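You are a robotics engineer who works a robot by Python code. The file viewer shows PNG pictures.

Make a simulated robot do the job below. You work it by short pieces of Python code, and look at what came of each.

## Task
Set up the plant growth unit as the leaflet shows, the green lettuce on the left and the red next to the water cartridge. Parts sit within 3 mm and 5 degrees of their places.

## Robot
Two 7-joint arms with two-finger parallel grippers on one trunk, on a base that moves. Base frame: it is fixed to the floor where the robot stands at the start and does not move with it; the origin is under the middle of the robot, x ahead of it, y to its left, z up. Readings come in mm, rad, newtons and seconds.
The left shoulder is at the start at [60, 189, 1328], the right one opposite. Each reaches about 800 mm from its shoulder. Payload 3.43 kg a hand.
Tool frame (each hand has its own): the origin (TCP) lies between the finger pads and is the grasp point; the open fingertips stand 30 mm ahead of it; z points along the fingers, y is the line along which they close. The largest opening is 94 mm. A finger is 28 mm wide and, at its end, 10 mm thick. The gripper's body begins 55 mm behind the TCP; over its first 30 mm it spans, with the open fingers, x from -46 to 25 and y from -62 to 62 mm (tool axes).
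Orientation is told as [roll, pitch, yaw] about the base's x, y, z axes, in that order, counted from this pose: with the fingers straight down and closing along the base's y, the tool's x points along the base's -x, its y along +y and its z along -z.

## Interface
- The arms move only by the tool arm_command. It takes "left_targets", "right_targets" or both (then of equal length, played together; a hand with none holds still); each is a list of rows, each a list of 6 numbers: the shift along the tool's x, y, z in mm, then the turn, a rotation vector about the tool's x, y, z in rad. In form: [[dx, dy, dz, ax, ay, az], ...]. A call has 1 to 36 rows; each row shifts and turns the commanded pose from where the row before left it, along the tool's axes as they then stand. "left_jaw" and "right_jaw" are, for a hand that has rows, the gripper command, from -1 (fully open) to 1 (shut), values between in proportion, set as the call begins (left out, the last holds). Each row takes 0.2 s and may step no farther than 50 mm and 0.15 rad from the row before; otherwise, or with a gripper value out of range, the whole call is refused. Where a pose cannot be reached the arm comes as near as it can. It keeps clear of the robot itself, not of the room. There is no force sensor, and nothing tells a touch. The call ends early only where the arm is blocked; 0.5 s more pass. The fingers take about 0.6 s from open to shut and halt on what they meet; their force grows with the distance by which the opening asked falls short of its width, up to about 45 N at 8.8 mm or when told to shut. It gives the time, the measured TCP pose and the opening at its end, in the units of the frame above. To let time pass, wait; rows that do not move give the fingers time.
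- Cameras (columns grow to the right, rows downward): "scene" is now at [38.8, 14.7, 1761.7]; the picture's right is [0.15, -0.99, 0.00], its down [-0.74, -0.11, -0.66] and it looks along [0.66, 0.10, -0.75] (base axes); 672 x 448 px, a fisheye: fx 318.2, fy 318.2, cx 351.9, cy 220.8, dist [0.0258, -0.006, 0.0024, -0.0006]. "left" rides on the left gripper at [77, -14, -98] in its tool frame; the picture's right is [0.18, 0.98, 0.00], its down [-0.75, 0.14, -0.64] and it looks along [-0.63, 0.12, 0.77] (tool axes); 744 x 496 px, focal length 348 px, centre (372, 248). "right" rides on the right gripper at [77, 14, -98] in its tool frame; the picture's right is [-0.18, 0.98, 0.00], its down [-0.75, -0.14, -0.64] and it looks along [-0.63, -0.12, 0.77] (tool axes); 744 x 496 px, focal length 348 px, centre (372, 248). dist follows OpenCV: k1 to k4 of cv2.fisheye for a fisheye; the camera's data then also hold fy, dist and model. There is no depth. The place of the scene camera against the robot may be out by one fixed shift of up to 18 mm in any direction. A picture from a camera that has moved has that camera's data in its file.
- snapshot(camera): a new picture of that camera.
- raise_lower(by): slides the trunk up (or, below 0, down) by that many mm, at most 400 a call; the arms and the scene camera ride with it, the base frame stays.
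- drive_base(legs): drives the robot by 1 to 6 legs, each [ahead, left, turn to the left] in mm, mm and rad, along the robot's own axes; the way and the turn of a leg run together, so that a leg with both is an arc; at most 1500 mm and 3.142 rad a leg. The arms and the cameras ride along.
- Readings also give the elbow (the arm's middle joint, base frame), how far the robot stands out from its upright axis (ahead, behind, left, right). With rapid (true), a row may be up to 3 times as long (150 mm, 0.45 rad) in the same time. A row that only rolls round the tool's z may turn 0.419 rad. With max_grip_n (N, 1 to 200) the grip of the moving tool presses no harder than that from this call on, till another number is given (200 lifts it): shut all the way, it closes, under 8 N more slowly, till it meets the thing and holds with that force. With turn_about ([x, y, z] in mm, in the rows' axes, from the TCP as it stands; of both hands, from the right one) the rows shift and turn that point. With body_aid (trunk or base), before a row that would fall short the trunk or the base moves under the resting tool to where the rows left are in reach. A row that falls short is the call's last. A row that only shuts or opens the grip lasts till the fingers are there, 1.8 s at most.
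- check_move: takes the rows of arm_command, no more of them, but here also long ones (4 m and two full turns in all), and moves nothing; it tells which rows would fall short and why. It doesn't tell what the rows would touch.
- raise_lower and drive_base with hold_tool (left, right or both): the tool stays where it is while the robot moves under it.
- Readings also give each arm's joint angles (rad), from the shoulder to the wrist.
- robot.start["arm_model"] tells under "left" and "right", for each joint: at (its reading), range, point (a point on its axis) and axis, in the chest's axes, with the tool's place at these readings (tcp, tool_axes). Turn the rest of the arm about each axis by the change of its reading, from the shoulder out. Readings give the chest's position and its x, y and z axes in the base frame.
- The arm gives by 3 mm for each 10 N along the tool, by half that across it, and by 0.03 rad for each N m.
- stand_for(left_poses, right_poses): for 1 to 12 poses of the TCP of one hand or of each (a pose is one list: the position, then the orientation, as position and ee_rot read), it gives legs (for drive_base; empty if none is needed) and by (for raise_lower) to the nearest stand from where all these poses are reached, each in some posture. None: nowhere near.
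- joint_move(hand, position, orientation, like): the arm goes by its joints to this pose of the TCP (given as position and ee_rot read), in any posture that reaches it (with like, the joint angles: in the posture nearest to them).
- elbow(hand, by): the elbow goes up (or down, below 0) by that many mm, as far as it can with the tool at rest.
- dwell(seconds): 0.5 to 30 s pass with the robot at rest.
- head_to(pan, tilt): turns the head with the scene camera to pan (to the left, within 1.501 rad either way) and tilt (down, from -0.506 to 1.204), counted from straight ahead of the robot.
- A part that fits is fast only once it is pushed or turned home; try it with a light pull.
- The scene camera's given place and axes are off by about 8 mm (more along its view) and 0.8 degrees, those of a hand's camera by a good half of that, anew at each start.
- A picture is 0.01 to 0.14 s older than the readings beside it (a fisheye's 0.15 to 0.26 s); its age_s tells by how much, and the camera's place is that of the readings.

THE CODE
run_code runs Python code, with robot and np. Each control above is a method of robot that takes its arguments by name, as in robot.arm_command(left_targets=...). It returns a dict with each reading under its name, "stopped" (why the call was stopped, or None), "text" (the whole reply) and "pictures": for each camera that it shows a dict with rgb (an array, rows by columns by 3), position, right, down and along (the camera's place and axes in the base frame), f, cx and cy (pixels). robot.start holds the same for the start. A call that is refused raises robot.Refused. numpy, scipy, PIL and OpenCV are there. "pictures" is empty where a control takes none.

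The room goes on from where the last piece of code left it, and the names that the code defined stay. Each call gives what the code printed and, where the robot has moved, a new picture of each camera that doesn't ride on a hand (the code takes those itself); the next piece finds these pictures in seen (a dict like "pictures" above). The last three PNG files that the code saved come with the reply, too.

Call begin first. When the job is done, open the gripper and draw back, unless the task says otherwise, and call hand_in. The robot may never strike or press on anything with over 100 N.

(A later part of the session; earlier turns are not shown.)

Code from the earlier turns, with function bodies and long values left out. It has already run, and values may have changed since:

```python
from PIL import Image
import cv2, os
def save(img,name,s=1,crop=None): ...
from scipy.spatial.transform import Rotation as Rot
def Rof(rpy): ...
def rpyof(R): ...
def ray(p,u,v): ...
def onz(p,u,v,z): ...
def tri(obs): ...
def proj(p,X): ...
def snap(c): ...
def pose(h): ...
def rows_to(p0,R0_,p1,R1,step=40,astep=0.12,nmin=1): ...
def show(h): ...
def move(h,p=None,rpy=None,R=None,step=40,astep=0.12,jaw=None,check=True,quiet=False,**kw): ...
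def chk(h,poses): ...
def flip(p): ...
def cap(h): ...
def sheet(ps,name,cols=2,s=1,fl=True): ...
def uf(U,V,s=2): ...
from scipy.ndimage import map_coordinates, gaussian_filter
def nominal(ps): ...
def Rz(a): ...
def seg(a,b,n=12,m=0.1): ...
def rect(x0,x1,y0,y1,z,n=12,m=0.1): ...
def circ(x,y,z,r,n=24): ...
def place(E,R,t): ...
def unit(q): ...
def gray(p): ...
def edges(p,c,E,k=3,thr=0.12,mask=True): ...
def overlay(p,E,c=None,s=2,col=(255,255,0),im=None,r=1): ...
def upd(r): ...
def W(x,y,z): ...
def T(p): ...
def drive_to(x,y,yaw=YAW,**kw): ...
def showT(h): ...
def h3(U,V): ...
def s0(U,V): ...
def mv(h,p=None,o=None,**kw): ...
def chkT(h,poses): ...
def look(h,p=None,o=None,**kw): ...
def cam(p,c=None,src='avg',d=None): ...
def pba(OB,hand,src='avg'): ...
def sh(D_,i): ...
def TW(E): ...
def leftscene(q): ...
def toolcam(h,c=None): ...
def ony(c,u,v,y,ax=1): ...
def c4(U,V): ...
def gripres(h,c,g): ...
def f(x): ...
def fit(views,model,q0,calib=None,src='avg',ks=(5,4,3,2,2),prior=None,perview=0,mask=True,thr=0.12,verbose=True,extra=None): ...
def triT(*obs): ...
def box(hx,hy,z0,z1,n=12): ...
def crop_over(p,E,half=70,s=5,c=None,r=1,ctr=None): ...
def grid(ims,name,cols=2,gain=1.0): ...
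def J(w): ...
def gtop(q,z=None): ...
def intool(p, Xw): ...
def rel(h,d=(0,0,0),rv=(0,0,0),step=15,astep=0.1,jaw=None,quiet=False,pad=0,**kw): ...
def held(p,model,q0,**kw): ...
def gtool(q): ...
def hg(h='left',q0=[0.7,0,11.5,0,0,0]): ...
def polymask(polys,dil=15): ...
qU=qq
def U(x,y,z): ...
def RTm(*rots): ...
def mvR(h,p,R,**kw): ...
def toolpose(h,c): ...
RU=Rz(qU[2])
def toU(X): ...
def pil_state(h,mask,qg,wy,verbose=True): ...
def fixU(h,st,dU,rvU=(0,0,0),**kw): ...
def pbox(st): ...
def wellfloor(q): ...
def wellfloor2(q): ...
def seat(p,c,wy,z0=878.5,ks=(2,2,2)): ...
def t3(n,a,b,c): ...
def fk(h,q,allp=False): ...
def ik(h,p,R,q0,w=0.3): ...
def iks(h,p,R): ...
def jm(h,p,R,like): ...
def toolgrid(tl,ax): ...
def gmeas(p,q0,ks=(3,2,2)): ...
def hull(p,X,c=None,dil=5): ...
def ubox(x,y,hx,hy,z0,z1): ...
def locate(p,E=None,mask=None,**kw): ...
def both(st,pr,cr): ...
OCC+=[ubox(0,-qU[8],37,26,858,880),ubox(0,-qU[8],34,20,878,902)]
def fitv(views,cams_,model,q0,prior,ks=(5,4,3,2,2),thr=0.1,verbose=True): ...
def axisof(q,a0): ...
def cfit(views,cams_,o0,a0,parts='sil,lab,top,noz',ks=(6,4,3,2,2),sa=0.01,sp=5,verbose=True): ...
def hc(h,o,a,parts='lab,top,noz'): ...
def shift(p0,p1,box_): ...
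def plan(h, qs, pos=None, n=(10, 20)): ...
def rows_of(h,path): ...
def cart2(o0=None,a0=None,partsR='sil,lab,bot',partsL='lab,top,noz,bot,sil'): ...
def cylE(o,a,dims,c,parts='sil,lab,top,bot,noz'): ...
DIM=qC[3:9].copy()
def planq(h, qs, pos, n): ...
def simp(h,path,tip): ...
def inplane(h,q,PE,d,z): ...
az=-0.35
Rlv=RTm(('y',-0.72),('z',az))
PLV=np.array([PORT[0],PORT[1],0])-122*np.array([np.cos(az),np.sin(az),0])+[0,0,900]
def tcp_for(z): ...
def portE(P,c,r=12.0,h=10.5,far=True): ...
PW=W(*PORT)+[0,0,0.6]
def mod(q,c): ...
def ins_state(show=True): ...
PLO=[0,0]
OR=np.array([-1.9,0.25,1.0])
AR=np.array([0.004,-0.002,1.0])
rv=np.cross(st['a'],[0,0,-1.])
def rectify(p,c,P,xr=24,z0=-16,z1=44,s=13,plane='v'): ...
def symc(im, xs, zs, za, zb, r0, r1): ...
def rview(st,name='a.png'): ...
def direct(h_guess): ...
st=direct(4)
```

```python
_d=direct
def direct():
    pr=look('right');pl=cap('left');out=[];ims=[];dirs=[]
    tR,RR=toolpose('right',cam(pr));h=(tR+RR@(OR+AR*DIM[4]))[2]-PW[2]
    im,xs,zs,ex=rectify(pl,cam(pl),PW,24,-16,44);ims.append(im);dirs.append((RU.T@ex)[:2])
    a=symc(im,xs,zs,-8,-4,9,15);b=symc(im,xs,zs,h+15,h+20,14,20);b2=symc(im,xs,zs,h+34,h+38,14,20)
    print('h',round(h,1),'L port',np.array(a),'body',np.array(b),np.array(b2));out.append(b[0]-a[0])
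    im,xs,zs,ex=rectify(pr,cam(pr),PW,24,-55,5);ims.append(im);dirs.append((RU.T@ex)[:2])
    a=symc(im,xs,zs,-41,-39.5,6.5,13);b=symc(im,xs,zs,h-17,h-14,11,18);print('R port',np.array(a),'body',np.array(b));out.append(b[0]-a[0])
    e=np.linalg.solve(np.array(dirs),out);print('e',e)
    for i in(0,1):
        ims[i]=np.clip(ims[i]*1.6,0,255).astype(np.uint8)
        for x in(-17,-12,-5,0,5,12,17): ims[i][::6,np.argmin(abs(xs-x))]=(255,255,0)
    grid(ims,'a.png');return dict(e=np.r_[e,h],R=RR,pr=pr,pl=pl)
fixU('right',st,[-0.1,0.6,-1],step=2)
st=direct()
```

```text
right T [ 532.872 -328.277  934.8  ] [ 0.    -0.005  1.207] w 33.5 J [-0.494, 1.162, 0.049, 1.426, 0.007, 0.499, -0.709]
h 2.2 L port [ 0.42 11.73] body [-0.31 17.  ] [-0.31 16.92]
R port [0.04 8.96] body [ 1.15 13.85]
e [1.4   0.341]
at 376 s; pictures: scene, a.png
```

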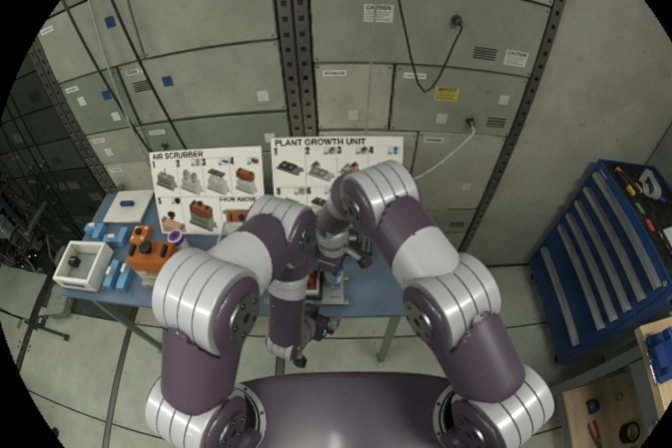

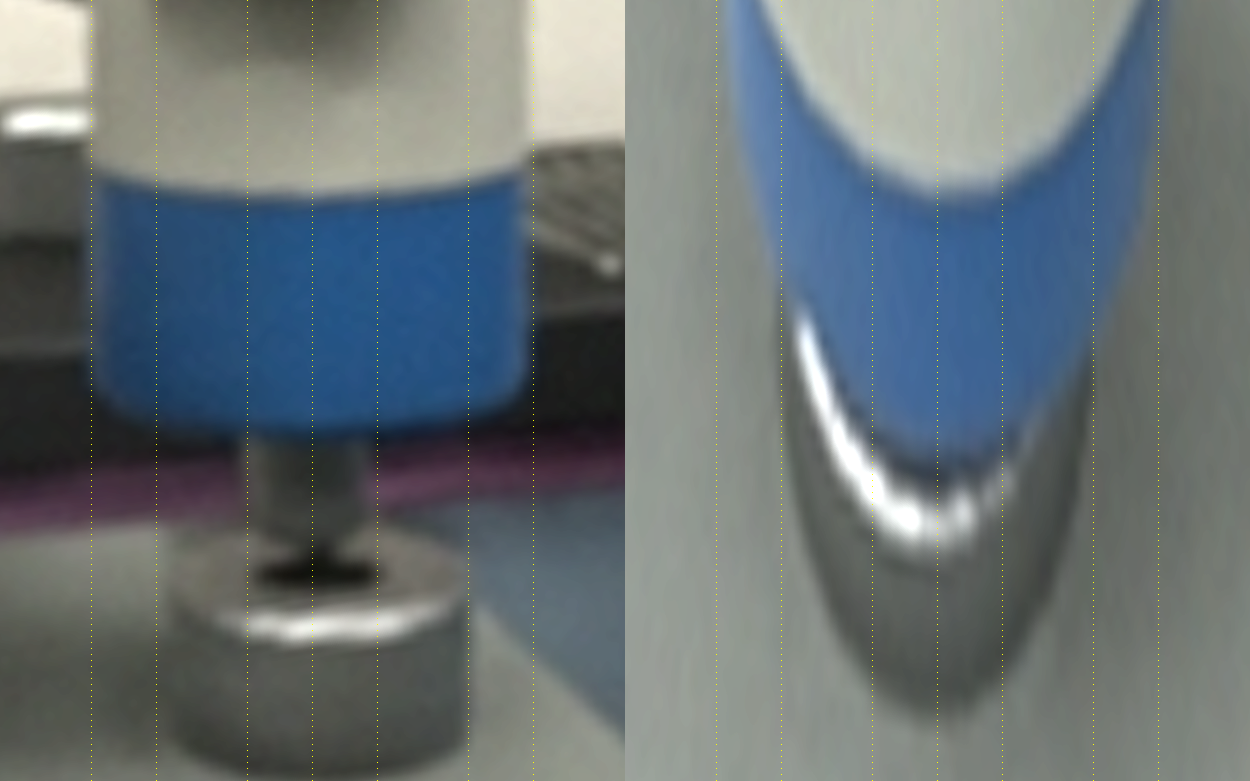

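```python
for it in range(6):
    e=st['e']
    if np.hypot(e[0],e[1])<0.5: break
    fixU('right',st,[-0.7*e[0],-0.7*e[1],0.5*(2.5-e[2])],step=2)
    st=direct()
```

```text
right T [ 532.131 -328.64   936.3  ] [ 0.    -0.005  1.207] w 33.5 J [-0.494, 1.157, 0.051, 1.433, 0.007, 0.494, -0.709]
h 3.3 L port [ 0.65 11.42] body [ 0.23 17.08] [ 0.31 17.  ]
R port [-0.19  7.58] body [ 0.35 14.04]
e [0.713 0.224]
right T [ 530.315 -327.802  934.4  ] [ 0.    -0.005  1.207] w 33.5 J [-0.494, 1.155, 0.054, 1.436, 0.007, 0.49, -0.709]
h 1.7 L port [ 0.5  11.65] body [ 1.04 17.12] [ 1.04 17.12]
R port [-0.5   7.42] body [-1.19 14.65]
e [-0.925 -0.285]
right T [ 530.015 -327.355  934.8  ] [ 0.    -0.005  1.207] w 33.5 J [-0.494, 1.154, 0.054, 1.438, 0.007, 0.49, -0.709]
h 1.8 L port [ 0.5  11.65] body [ 0.77 17.15] [ 0.81 17.12]
R port [-0.12  8.04] body [-1.23 14.69]
e [-1.208  0.082]
right T [ 532.194 -327.502  935.1  ] [ 0.    -0.005  1.207] w 33.5 J [-0.494, 1.159, 0.051, 1.431, 0.007, 0.494, -0.709]
h 2.4 L port [ 0.46 11.69] body [ 0.12 17.12] [ 0.23 17.  ]
R port [0.19 6.73] body [-0.27 13.27]
e [-0.293  0.443]
right T [ 532.411 -328.989  936.4  ] [ 0.    -0.005  1.207] w 33.5 J [-0.492, 1.157, 0.051, 1.431, 0.007, 0.496, -0.71]
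h 3.3 L port [ 0.65 11.65] body [ 0.65 17.04] [ 0.65 16.96]
R port [-0.04  8.88] body [ 1.08 14.85]
e [ 1.086 -0.328]
right T [ 531.517 -328.158  936.5  ] [ 0.    -0.005  1.207] w 33.5 J [-0.492, 1.159, 0.051, 1.429, 0.007, 0.496, -0.709]
h 3.0 L port [ 0.73 11.58] body [ 0.27 17.04] [ 0.38 16.92]
R port [-0.54  8.  ] body [ 0.35 14.04]
e [1.07  0.158]
at 382 s; pictures: scene, a.png
```

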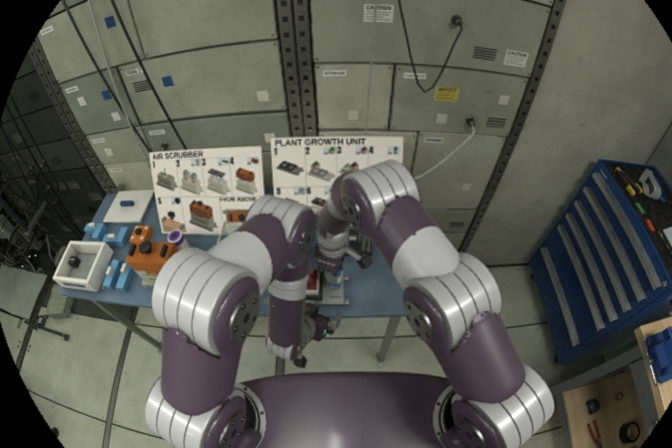

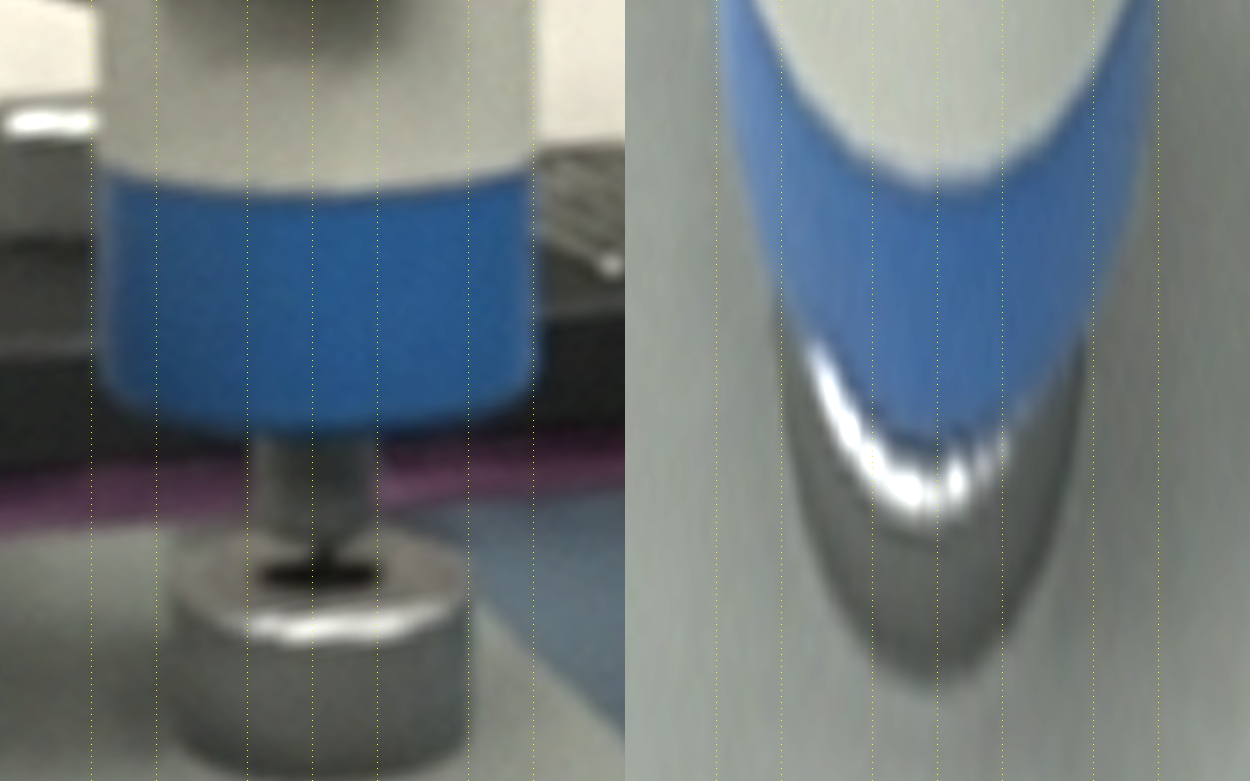

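```python
def bodybottom(pl):
    im,xs,zs,ex=rectify(pl,cam(pl),PW,24,-16,44);a=im[:,(abs(xs)>6)&(abs(xs)<11)].astype(float).mean(1)
    b=a[:,2]-a[:,0];g=np.gradient(gaussian_filter(b,3));m=(zs<42)&(zs>-8)
    return round(zs[m][g[m].argmax()],1),round(zs[m][g[m].argmin()],1)
print('label edge, body bottom',bodybottom(st['pl']))
fixU('right',st,[-0.5,-0.05,-6],step=1)
st=direct();print('label edge, body bottom',bodybottom(st['pl']))
```

```text
label edge, body bottom (np.float64(29.2), np.float64(11.4))
right T [ 529.512 -327.872  929.   ] [-0.005 -0.007  1.206] w 33.5 J [-0.496, 1.168, 0.058, 1.429, 0.002, 0.476, -0.703]
h -4.1 L port [ 0.62 11.69] body [ 1.   17.15] [ 0.96 17.27]
R port [-0.62  7.38] body [-1.15 14.62]
e [-0.697 -0.187]
label edge, body bottom (np.float64(22.2), np.float64(4.5))
at 384 s; pictures: scene, a.png
```

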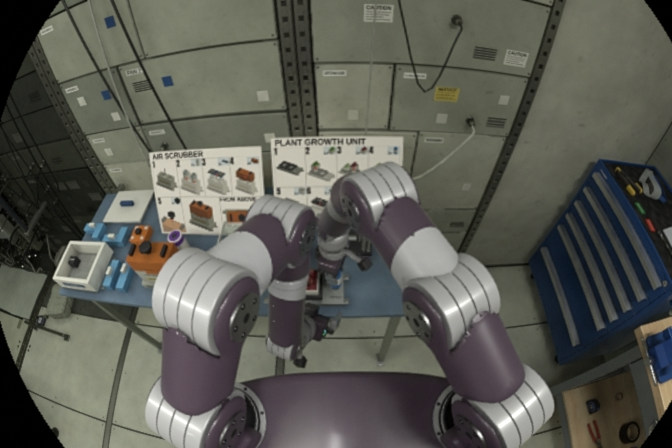

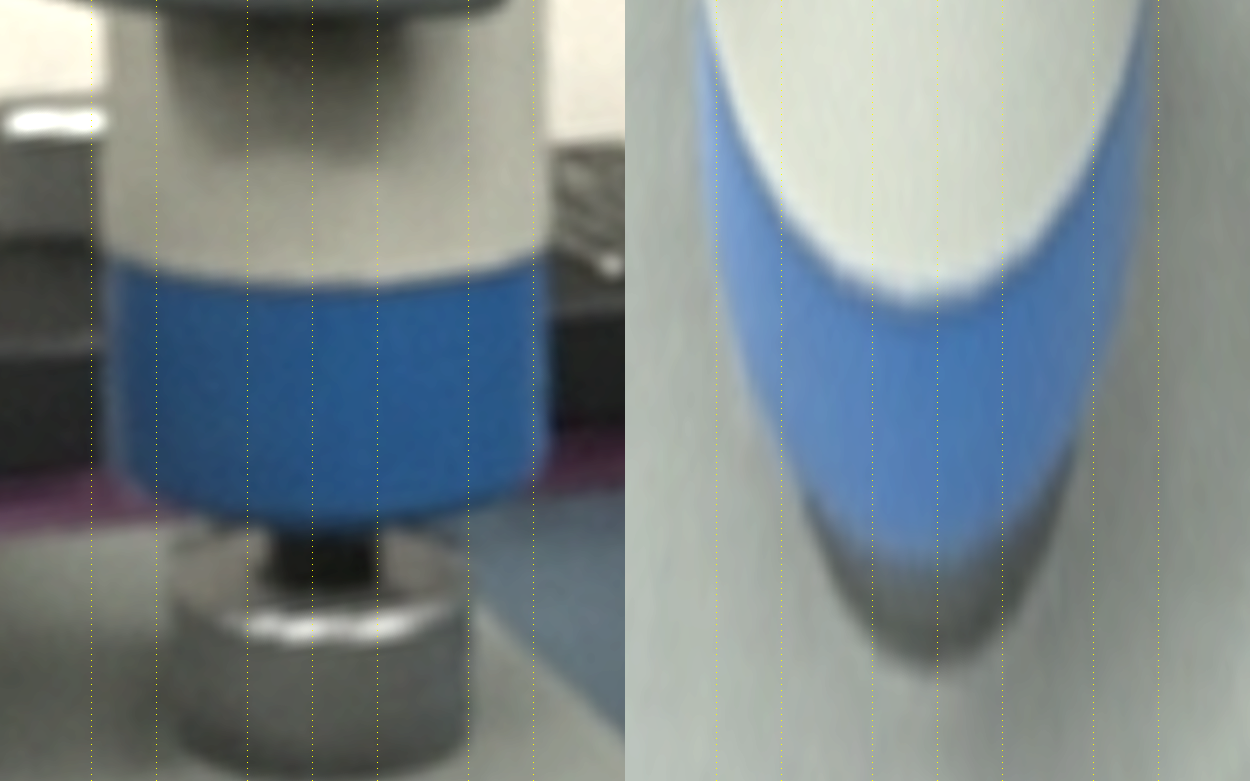

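```python
import io,contextlib
def quiet(f,*a,**k):
    with contextlib.redirect_stdout(io.StringIO()): return f(*a,**k)
for dz in (5,3,2):
    fixU('right',st,[0.15 if dz==5 else 0,0,-dz],step=1)
    st=quiet(direct);print('h',st['e'][2],'label edge, body bottom',bodybottom(st['pl']))
```

```text
right T [ 531.929 -328.172  922.6  ] [-0.001 -0.002  1.207] w 33.5 J [-0.496, 1.187, 0.058, 1.412, 0.002, 0.478, -0.703]
h -10.017405946201507 label edge, body bottom (np.float64(16.2), np.float64(-1.5))
right T [ 530.281 -328.116  922.6  ] [ 0.    -0.005  1.205] w 33.5 J [-0.496, 1.192, 0.058, 1.407, 0.003, 0.478, -0.705]
h -11.269818510145683 label edge, body bottom (np.float64(14.1), np.float64(-3.6))
right T [ 530.281 -328.116  922.6  ] [-0.001 -0.005  1.205] w 33.5 J [-0.494, 1.194, 0.058, 1.405, 0.003, 0.478, -0.705]
h -11.258956807486015 label edge, body bottom (np.float64(14.1), np.float64(-3.5))
at 389 s; pictures: scene, a.png
```

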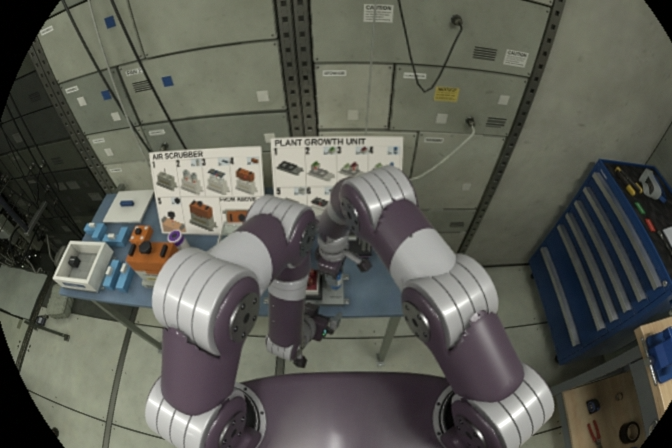

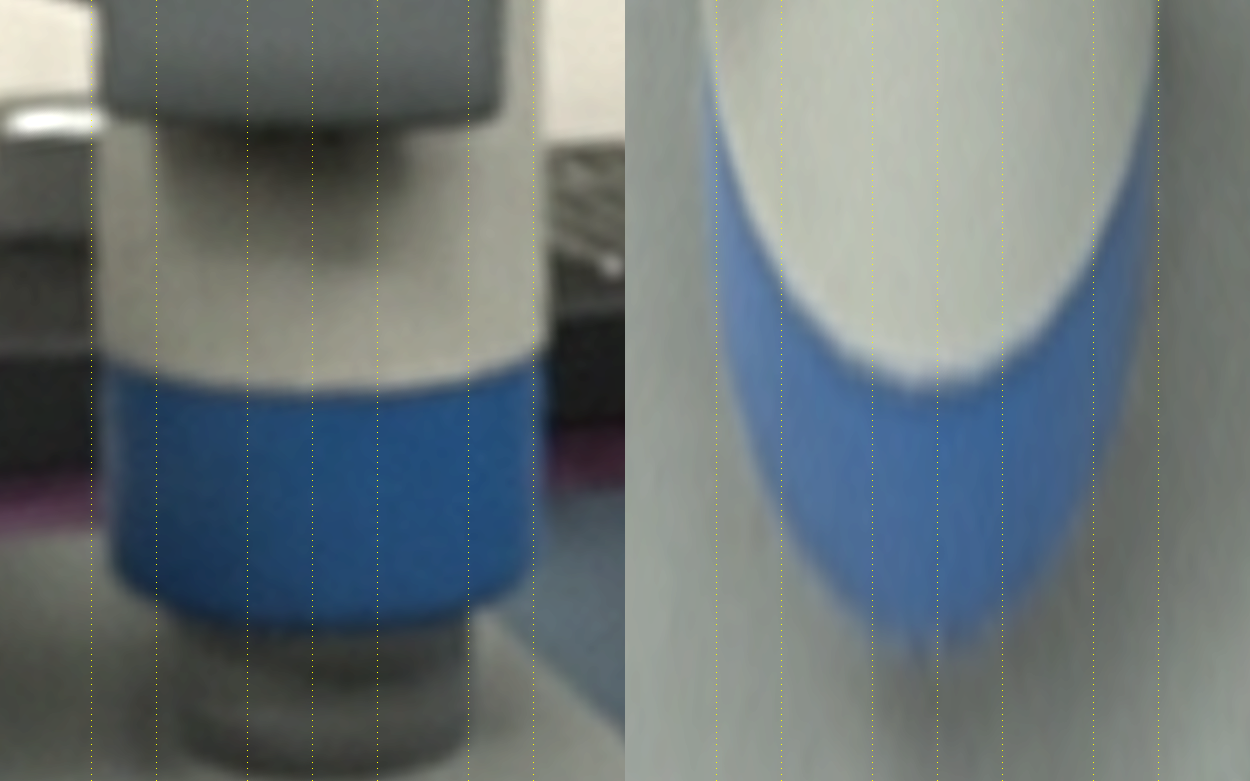

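```python
fixU('right',st,[0,0,-3],step=1)
st=quiet(direct);print('h',st['e'][2],'label edge, body bottom',bodybottom(st['pl']))
for dz in (4,3,2):
    fixU('right',st,[0,0,dz],step=1)
    st=quiet(direct);b=bodybottom(st['pl']);print('h',st['e'][2],'label edge, body bottom',b)
    if b[0]>15: break
```

```text
right T [ 530.378 -328.095  922.6  ] [ 0.    -0.005  1.205] w 33.5 J [-0.494, 1.197, 0.056, 1.398, 0.005, 0.485, -0.707]
h -11.286013096330748 label edge, body bottom (np.float64(14.9), np.float64(-2.8))
right T [ 530.281 -328.116  922.6  ] [-0.001 -0.005  1.205] w 33.5 J [-0.494, 1.19, 0.059, 1.407, 0.005, 0.478, -0.707]
h -11.254062480359948 label edge, body bottom (np.float64(14.5), np.float64(-3.0))
right T [ 530.26  -328.018  922.6  ] [-0.001 -0.005  1.205] w 33.5 J [-0.497, 1.189, 0.061, 1.41, 0.002, 0.475, -0.702]
h -11.26595187196358 label edge, body bottom (np.float64(14.5), np.float64(-3.0))
right T [ 530.336 -327.9    925.3  ] [-0.009 -0.007  1.203] w 33.5 J [-0.499, 1.176, 0.061, 1.417, -0.009, 0.476, -0.689]
h -7.4577996052768185 label edge, body bottom (np.float64(19.1), np.float64(1.4))
at 395 s; pictures: scene, a.png
```

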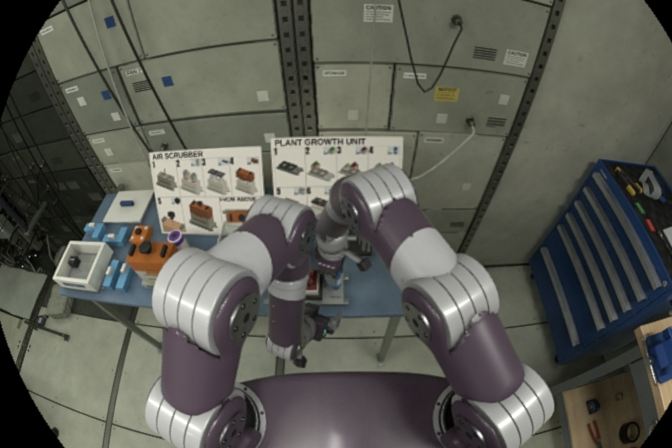

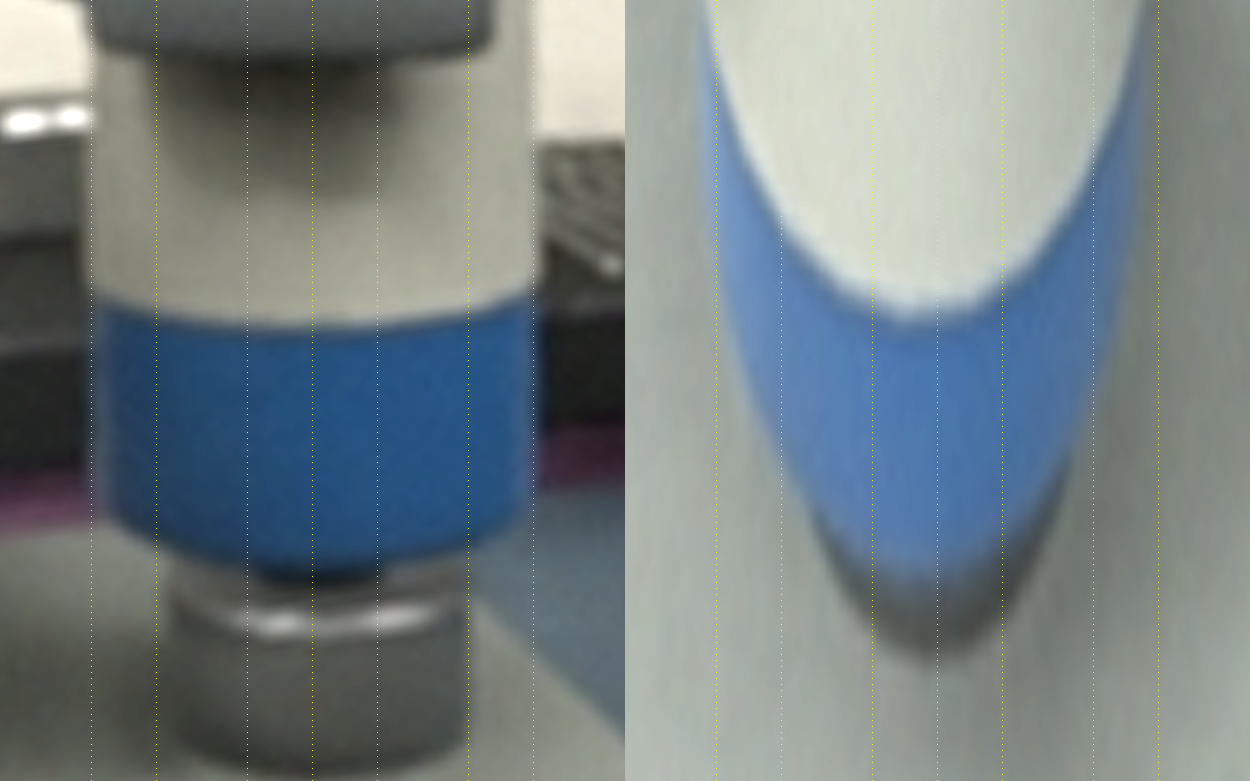

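```python
for dz in (5,4):
    fixU('right',st,[0,0,-dz],step=1)
    st=quiet(direct);print('h',st['e'][2],'label edge, body bottom',bodybottom(st['pl']))
fixU('right',st,[0,0,2.5],step=1)
st=quiet(direct);print('h',st['e'][2],'label edge, body bottom',bodybottom(st['pl']))
assert bodybottom(st['pl'])[0]<15.3
rel('right',jaw=J(50),max_grip_n=200,pad=4)
st=quiet(direct);print('released',bodybottom(st['pl']))
```

```text
right T [ 532.194 -328.934  921.1  ] [-0.001 -0.006  1.208] w 33.5 J [-0.496, 1.189, 0.063, 1.407, 0.002, 0.475, -0.703]
h -11.963237794535189 label edge, body bottom (np.float64(14.3), np.float64(-3.1))
right T [ 532.194 -328.934  921.1  ] [-0.004 -0.009  1.209] w 33.5 J [-0.496, 1.192, 0.061, 1.403, 0.002, 0.476, -0.703]
h -11.954270001625105 label edge, body bottom (np.float64(14.4), np.float64(-3.2))
right T [ 532.194 -328.934  921.1  ] [-0.002 -0.009  1.209] w 33.5 J [-0.494, 1.19, 0.063, 1.405, 0.003, 0.476, -0.705]
h -11.948388241568068 label edge, body bottom (np.float64(14.3), np.float64(-3.1))
right T [ 528.059 -329.206  918.6  ] [-0.003 -0.005  1.207] w 50.6 J [-0.497, 1.192, 0.066, 1.407, 0.003, 0.469, -0.703]
released (np.float64(14.6), np.float64(-3.0))
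at 401 s; pictures: scene, a.png
```

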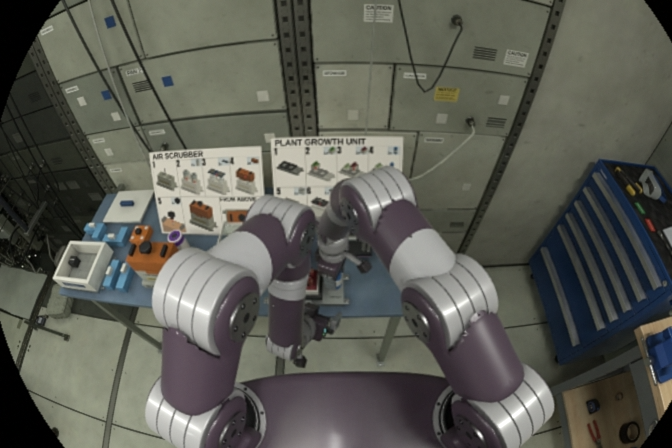

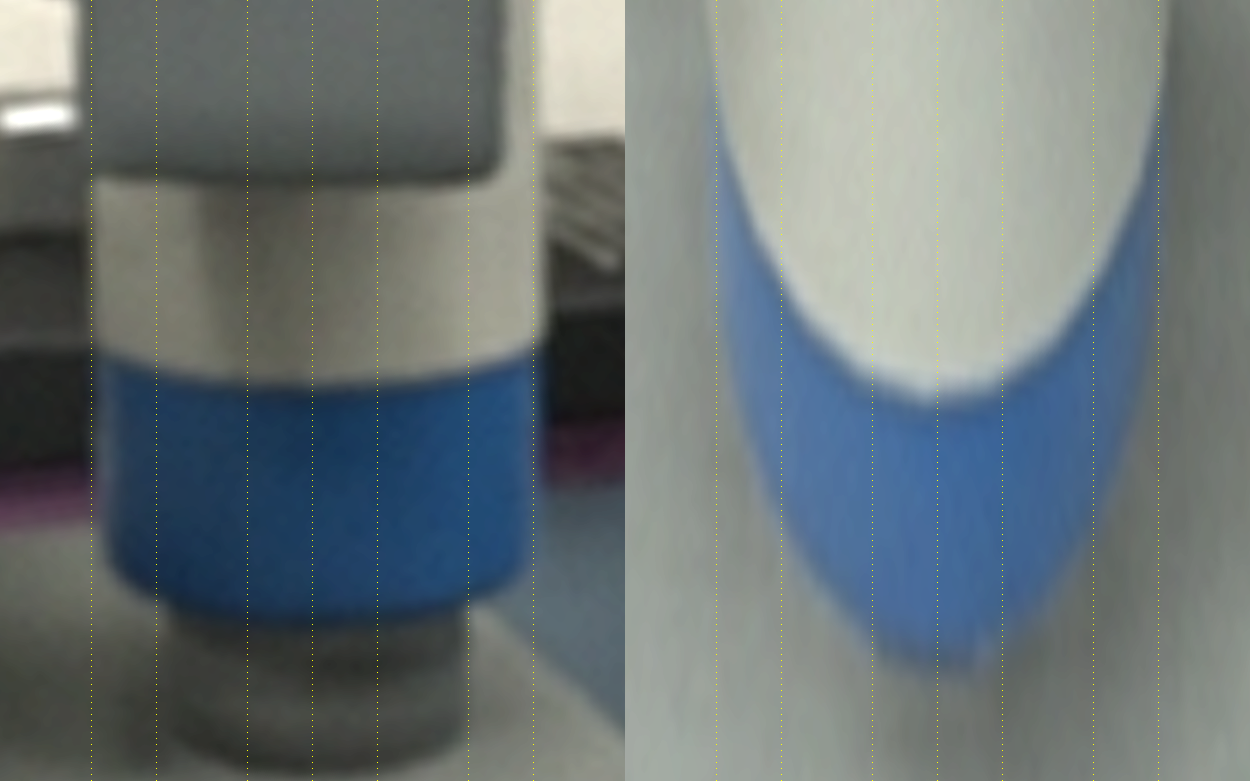

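```python
rel('right',(0,0,-45),step=6);rel('right',(0,0,-70),step=20,jaw=-1)
Rl2=RTm(('y',-1.25),('z',az))
chk('left',[(W(*(PLV+[5,0,-3])),Rl2)])
mvR('left',PLV+[5,0,-3],Rl2,step=10,astep=0.08)
pl=look('left');print(T(cam(pl)['position']))
im,xs,zs,ex=rectify(pl,cam(pl),PW,45,-25,85,s=8);im=np.clip(im*1.5,0,255).astype(np.uint8)
for x in(-17,0,17): im[::6,np.argmin(abs(xs-x))]=(255,255,0)
im[np.argmin(abs(zs)),::6]=(255,255,0)
Image.fromarray(im).save('a.png');save(flip(pl),'b.png',2)
```

```text
right T [ 529.47  -329.108  963.8  ] [ 0.    -0.006  1.21 ] w 50.6 J [-0.494, 1.079, 0.059, 1.475, 0.003, 0.522, -0.705]
right T [ 530.329 -327.39  1035.3  ] [ 0.    -0.006  1.206] w 94.1 J [-0.496, 0.916, 0.03, 1.546, 0.003, 0.641, -0.703]
every row is in reach
left T [ 423.404 -286.068  897.4  ] [-0.002 -1.254 -0.347] w 93.9 J [-0.346, 1.169, 1.105, 1.435, -0.012, -1.822, -0.007]
[ 307.042 -261.575  857.208]
at 407 s; pictures: scene, a.png, b.png
```

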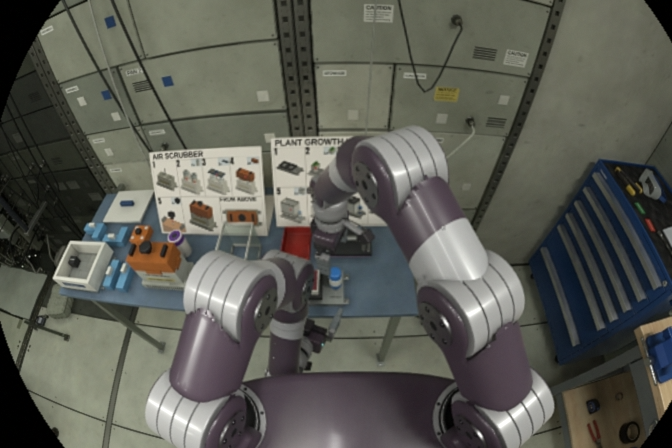

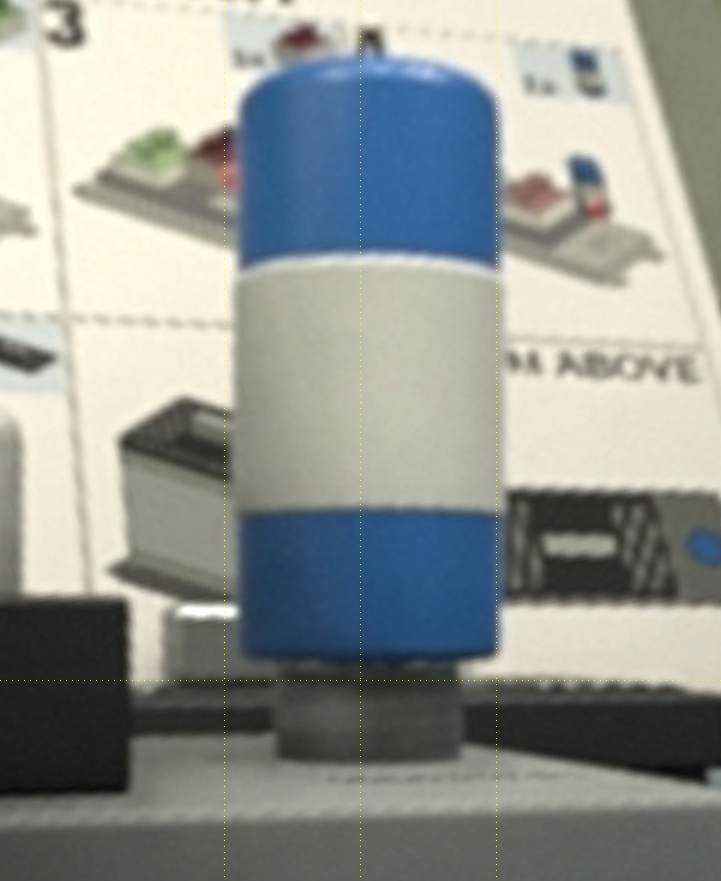

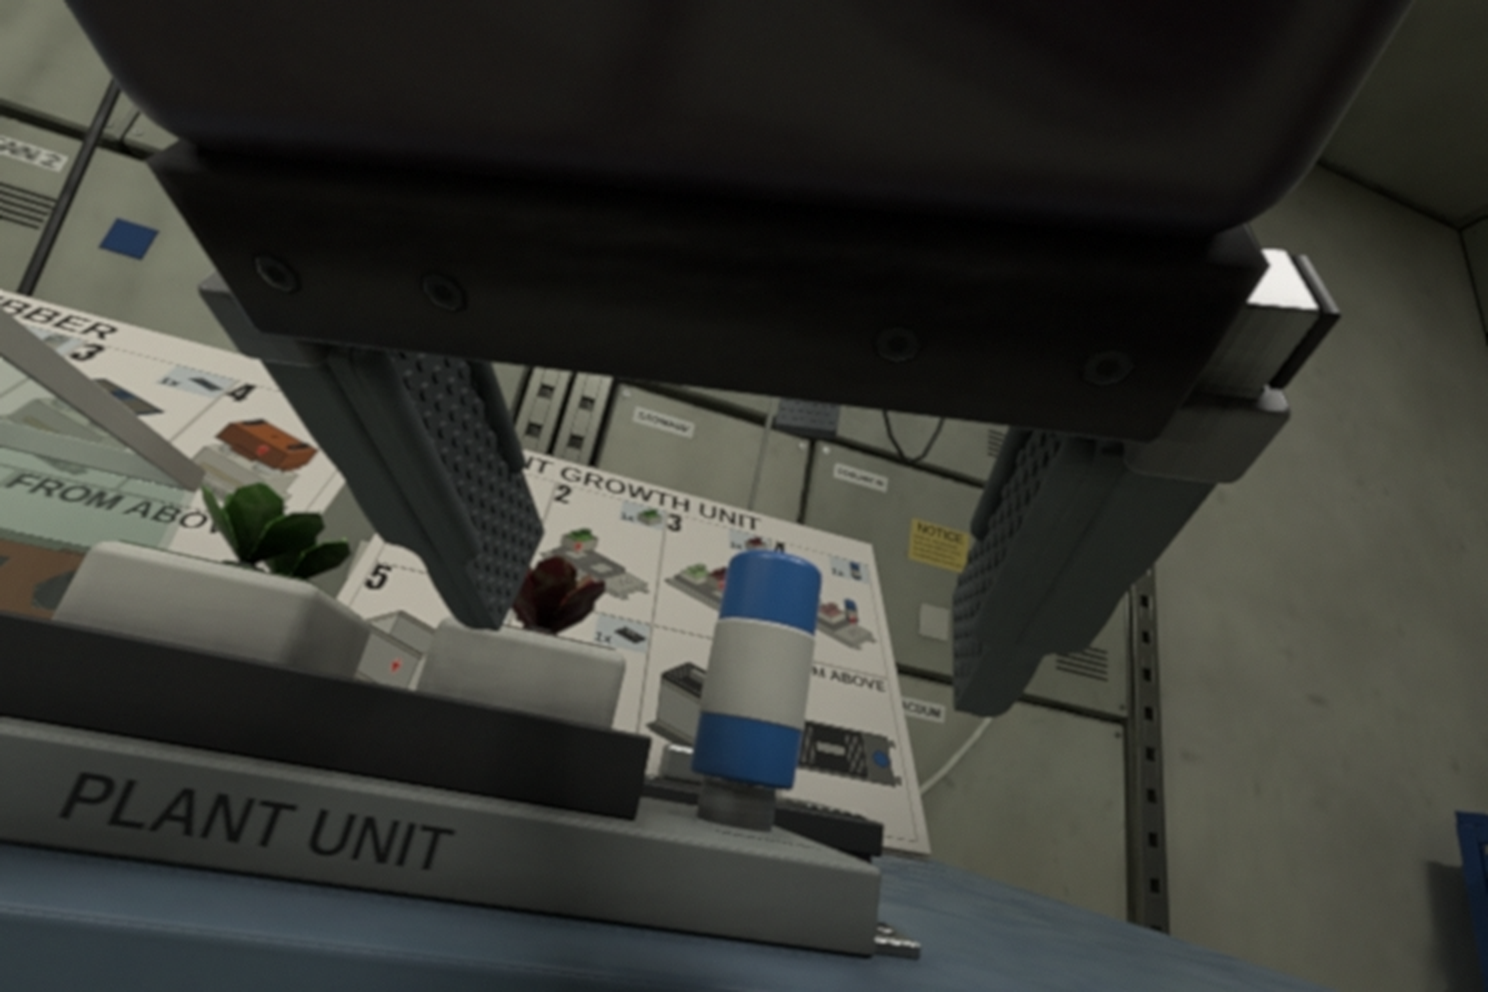

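```python
OCC.append(ubox(qU[13],qU[14],18,18,851,925))
mvR('left',PLV+[0,10,20],Rlv,step=15)
mvR('left',(420,-200,1030),RTm(('y',-0.72)),step=30)
mvR('left',(420,-100,1090),RTm(('y',-0.72)),step=30)
mv('right',[540,-380,1050],[0,0,0])
drive_to(140,-250);showT('left');showT('right')
LAMP=[look('right',[620,-370,1010],[0,0,0])]
LAMP.append(look('right',[640,-330,960],[0,0,0.6]))
LAMP.append(look('right',[630,-420,990],[0,0,1.3]))
sheet(LAMP,'a.png')
save(np.clip(flip(LAMP[1])*1.1,0,255).astype(np.uint8),'b.png',5,(540,20,744,300))
```

```text
left T [ 416.078 -273.83   919.4  ] [-0.004 -0.713 -0.344] w 93.9 J [-0.3, 0.77, 0.935, 1.878, -0.042, -1.157, -0.024]
left T [ 420.297 -200.419 1027.6  ] [ 0.002 -0.724 -0.008] w 93.9 J [-0.147, 0.391, 0.843, 2.234, 0.101, -1.049, 0.045]
left T [ 419.237  -99.503 1090.4  ] [ 0.002 -0.721  0.   ] w 93.9 J [0.415, 0.134, 0.651, 2.398, -0.401, -0.764, -0.03]
right T [ 539.697 -380.199 1050.8  ] [ 0.     0.003 -0.003] w 94.1 J [-0.384, 0.824, 0.077, 1.597, 0.002, 0.644, 0.394]
base [ 139.887 -246.775] -0.202 [535.0, 247.0, 326.0, 272.0]
left T [ 504.918   19.481 1090.8  ] [-0.004 -0.717  0.005] w 93.9 J [0.415, 0.136, 0.644, 2.396, -0.407, -0.754, -0.019]
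right T [ 624.205 -261.467 1047.9  ] [-0.001  0.003 -0.001] w 94.1 J [-0.384, 0.824, 0.077, 1.597, 0.0, 0.644, 0.391]
right T [ 620.039 -369.025 1011.6  ] [ 0.     0.003 -0.001] w 94.1 J [-0.148, 0.813, 0.164, 1.686, 0.003, 0.48, 0.154]
right T [ 638.711 -333.015  961.3  ] [-0.002 -0.002  0.603] w 94.1 J [-0.223, 0.988, 0.168, 1.518, -0.002, 0.464, -0.37]
right T [ 629.554 -418.223  988.8  ] [ 0.    -0.001  1.303] w 94.1 J [-0.031, 0.86, 0.197, 1.63, 0.005, 0.45, -1.269]
at 422 s; pictures: scene, a.png, b.png
```

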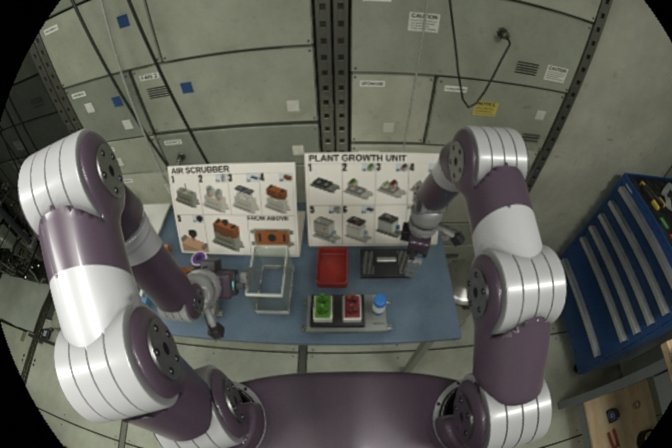

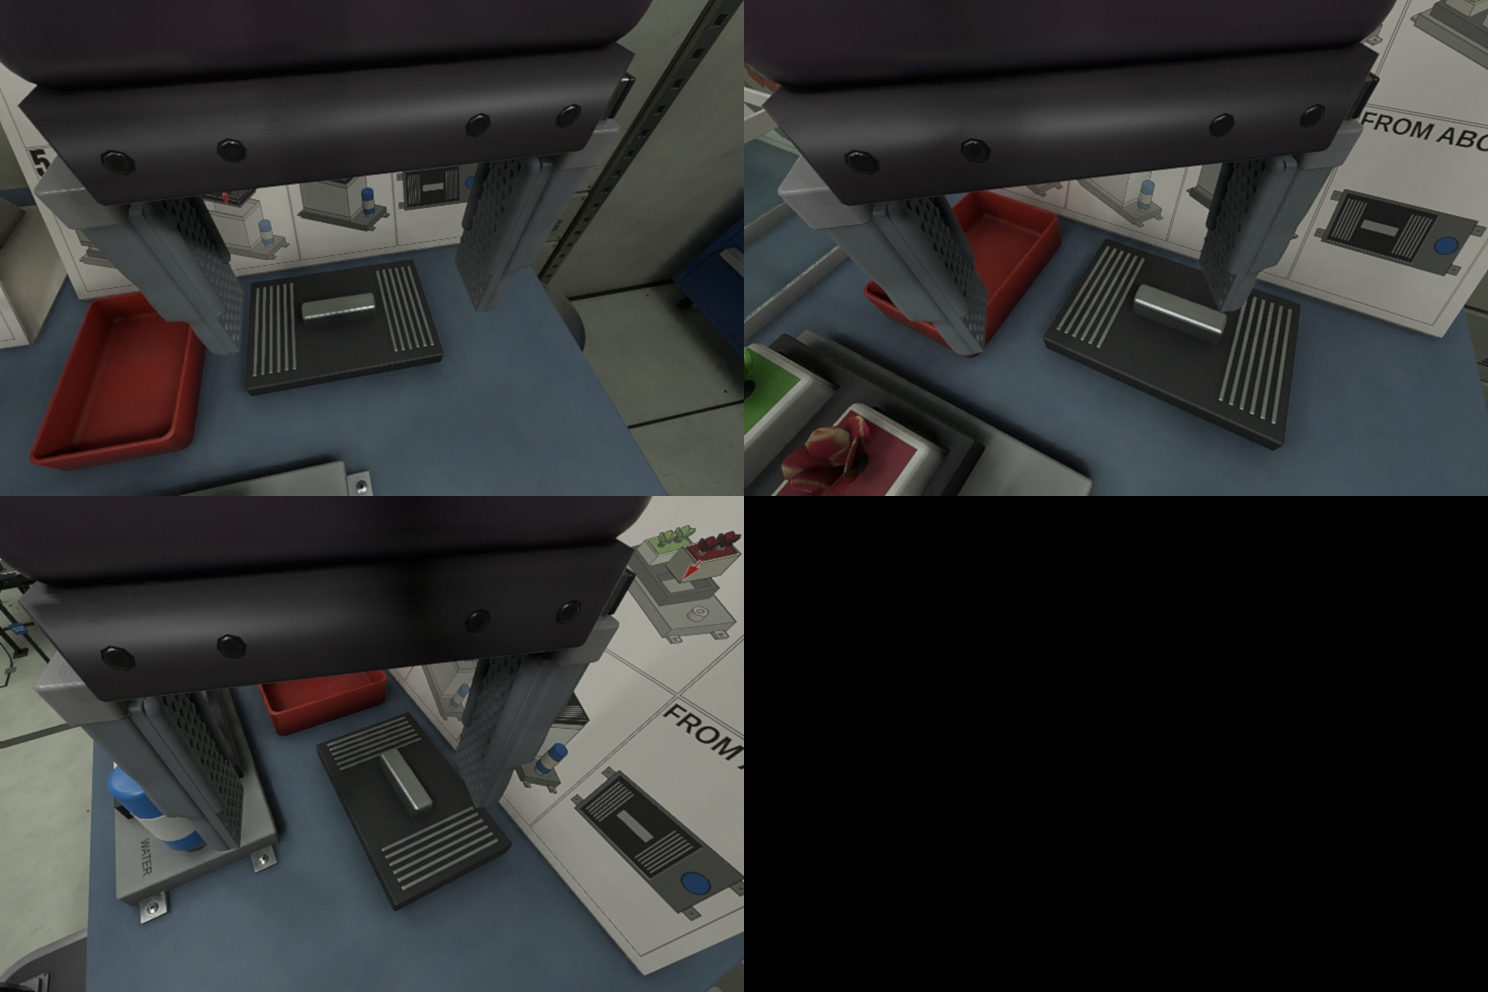

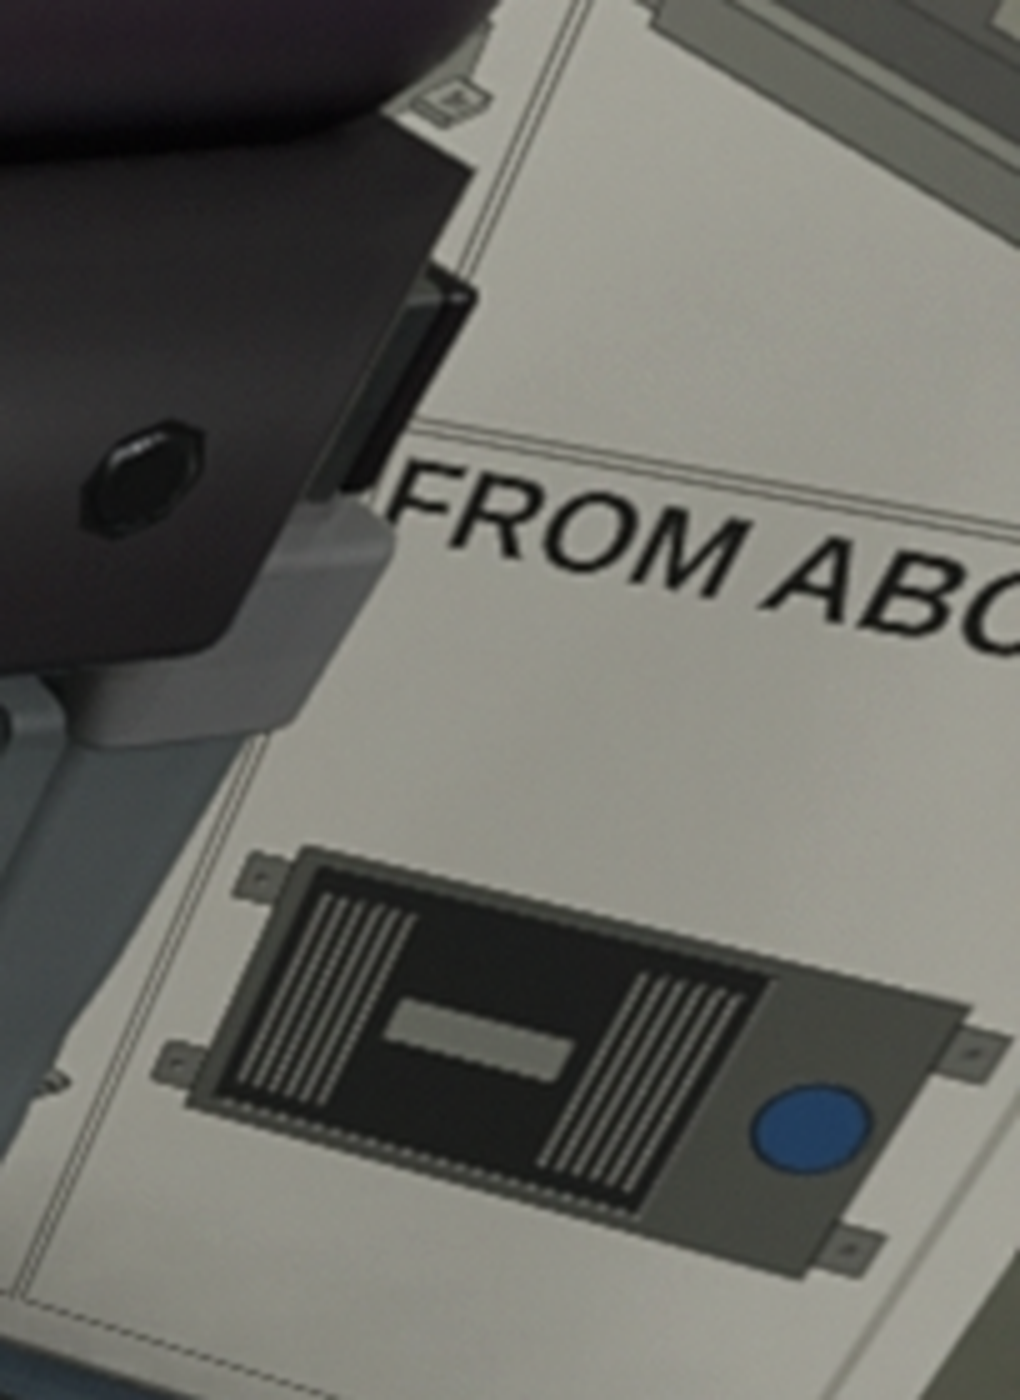

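```python
mv('right',[560,-330,1060],[0,0,0])
drive_to(150,-90);showT('left');showT('right')
HV=[look('right',[540,-60,1060],[0,0,0])]
HV.append(look('right',[590,-30,1040],[0,0,0]))
HV.append(look('right',[600,-130,1030],[0,0,1.3]))
HV.append(look('right',[550,-130,1020],[0,0,0.7]))
save(flip(HV[0]),'a.png',2);save(flip(HV[2]),'b.png',2);sheet([HV[1],HV[3]],'c.png')
```

```text
right T [ 561.025 -330.326 1060.   ] [ 0.002 -0.004 -0.003] w 94.1 J [-0.276, 0.557, 0.241, 1.894, 0.002, 0.445, 0.288]
base [151.327 -90.105] -0.2 [469.0, 245.0, 326.0, 268.0]
left T [ 515.172  176.92  1091.4  ] [-0.002 -0.719  0.005] w 93.9 J [0.419, 0.136, 0.646, 2.398, -0.408, -0.756, -0.021]
right T [ 572.417 -171.518 1058.2  ] [-0.002 -0.001 -0.002] w 94.1 J [-0.278, 0.555, 0.241, 1.897, -0.002, 0.447, 0.29]
right T [ 540.216  -59.375 1058.8  ] [-0.004 -0.003 -0.002] w 94.1 J [-0.586, 0.6, 0.225, 1.813, -0.01, 0.501, 0.606]
right T [ 589.081  -31.114 1042.9  ] [-0.002  0.001  0.   ] w 94.1 J [-0.578, 0.785, 0.166, 1.573, -0.003, 0.62, 0.588]
right T [ 599.96  -131.563 1028.3  ] [0.009 0.001 1.304] w 94.1 J [-0.356, 0.705, 0.251, 1.693, 0.009, 0.497, -0.949]
right T [ 550.7   -127.899 1021.4  ] [-0.004  0.     0.703] w 94.1 J [-0.415, 0.606, 0.333, 1.85, -0.012, 0.349, -0.267]
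at 435 s; pictures: scene, a.png, b.png, c.png
```

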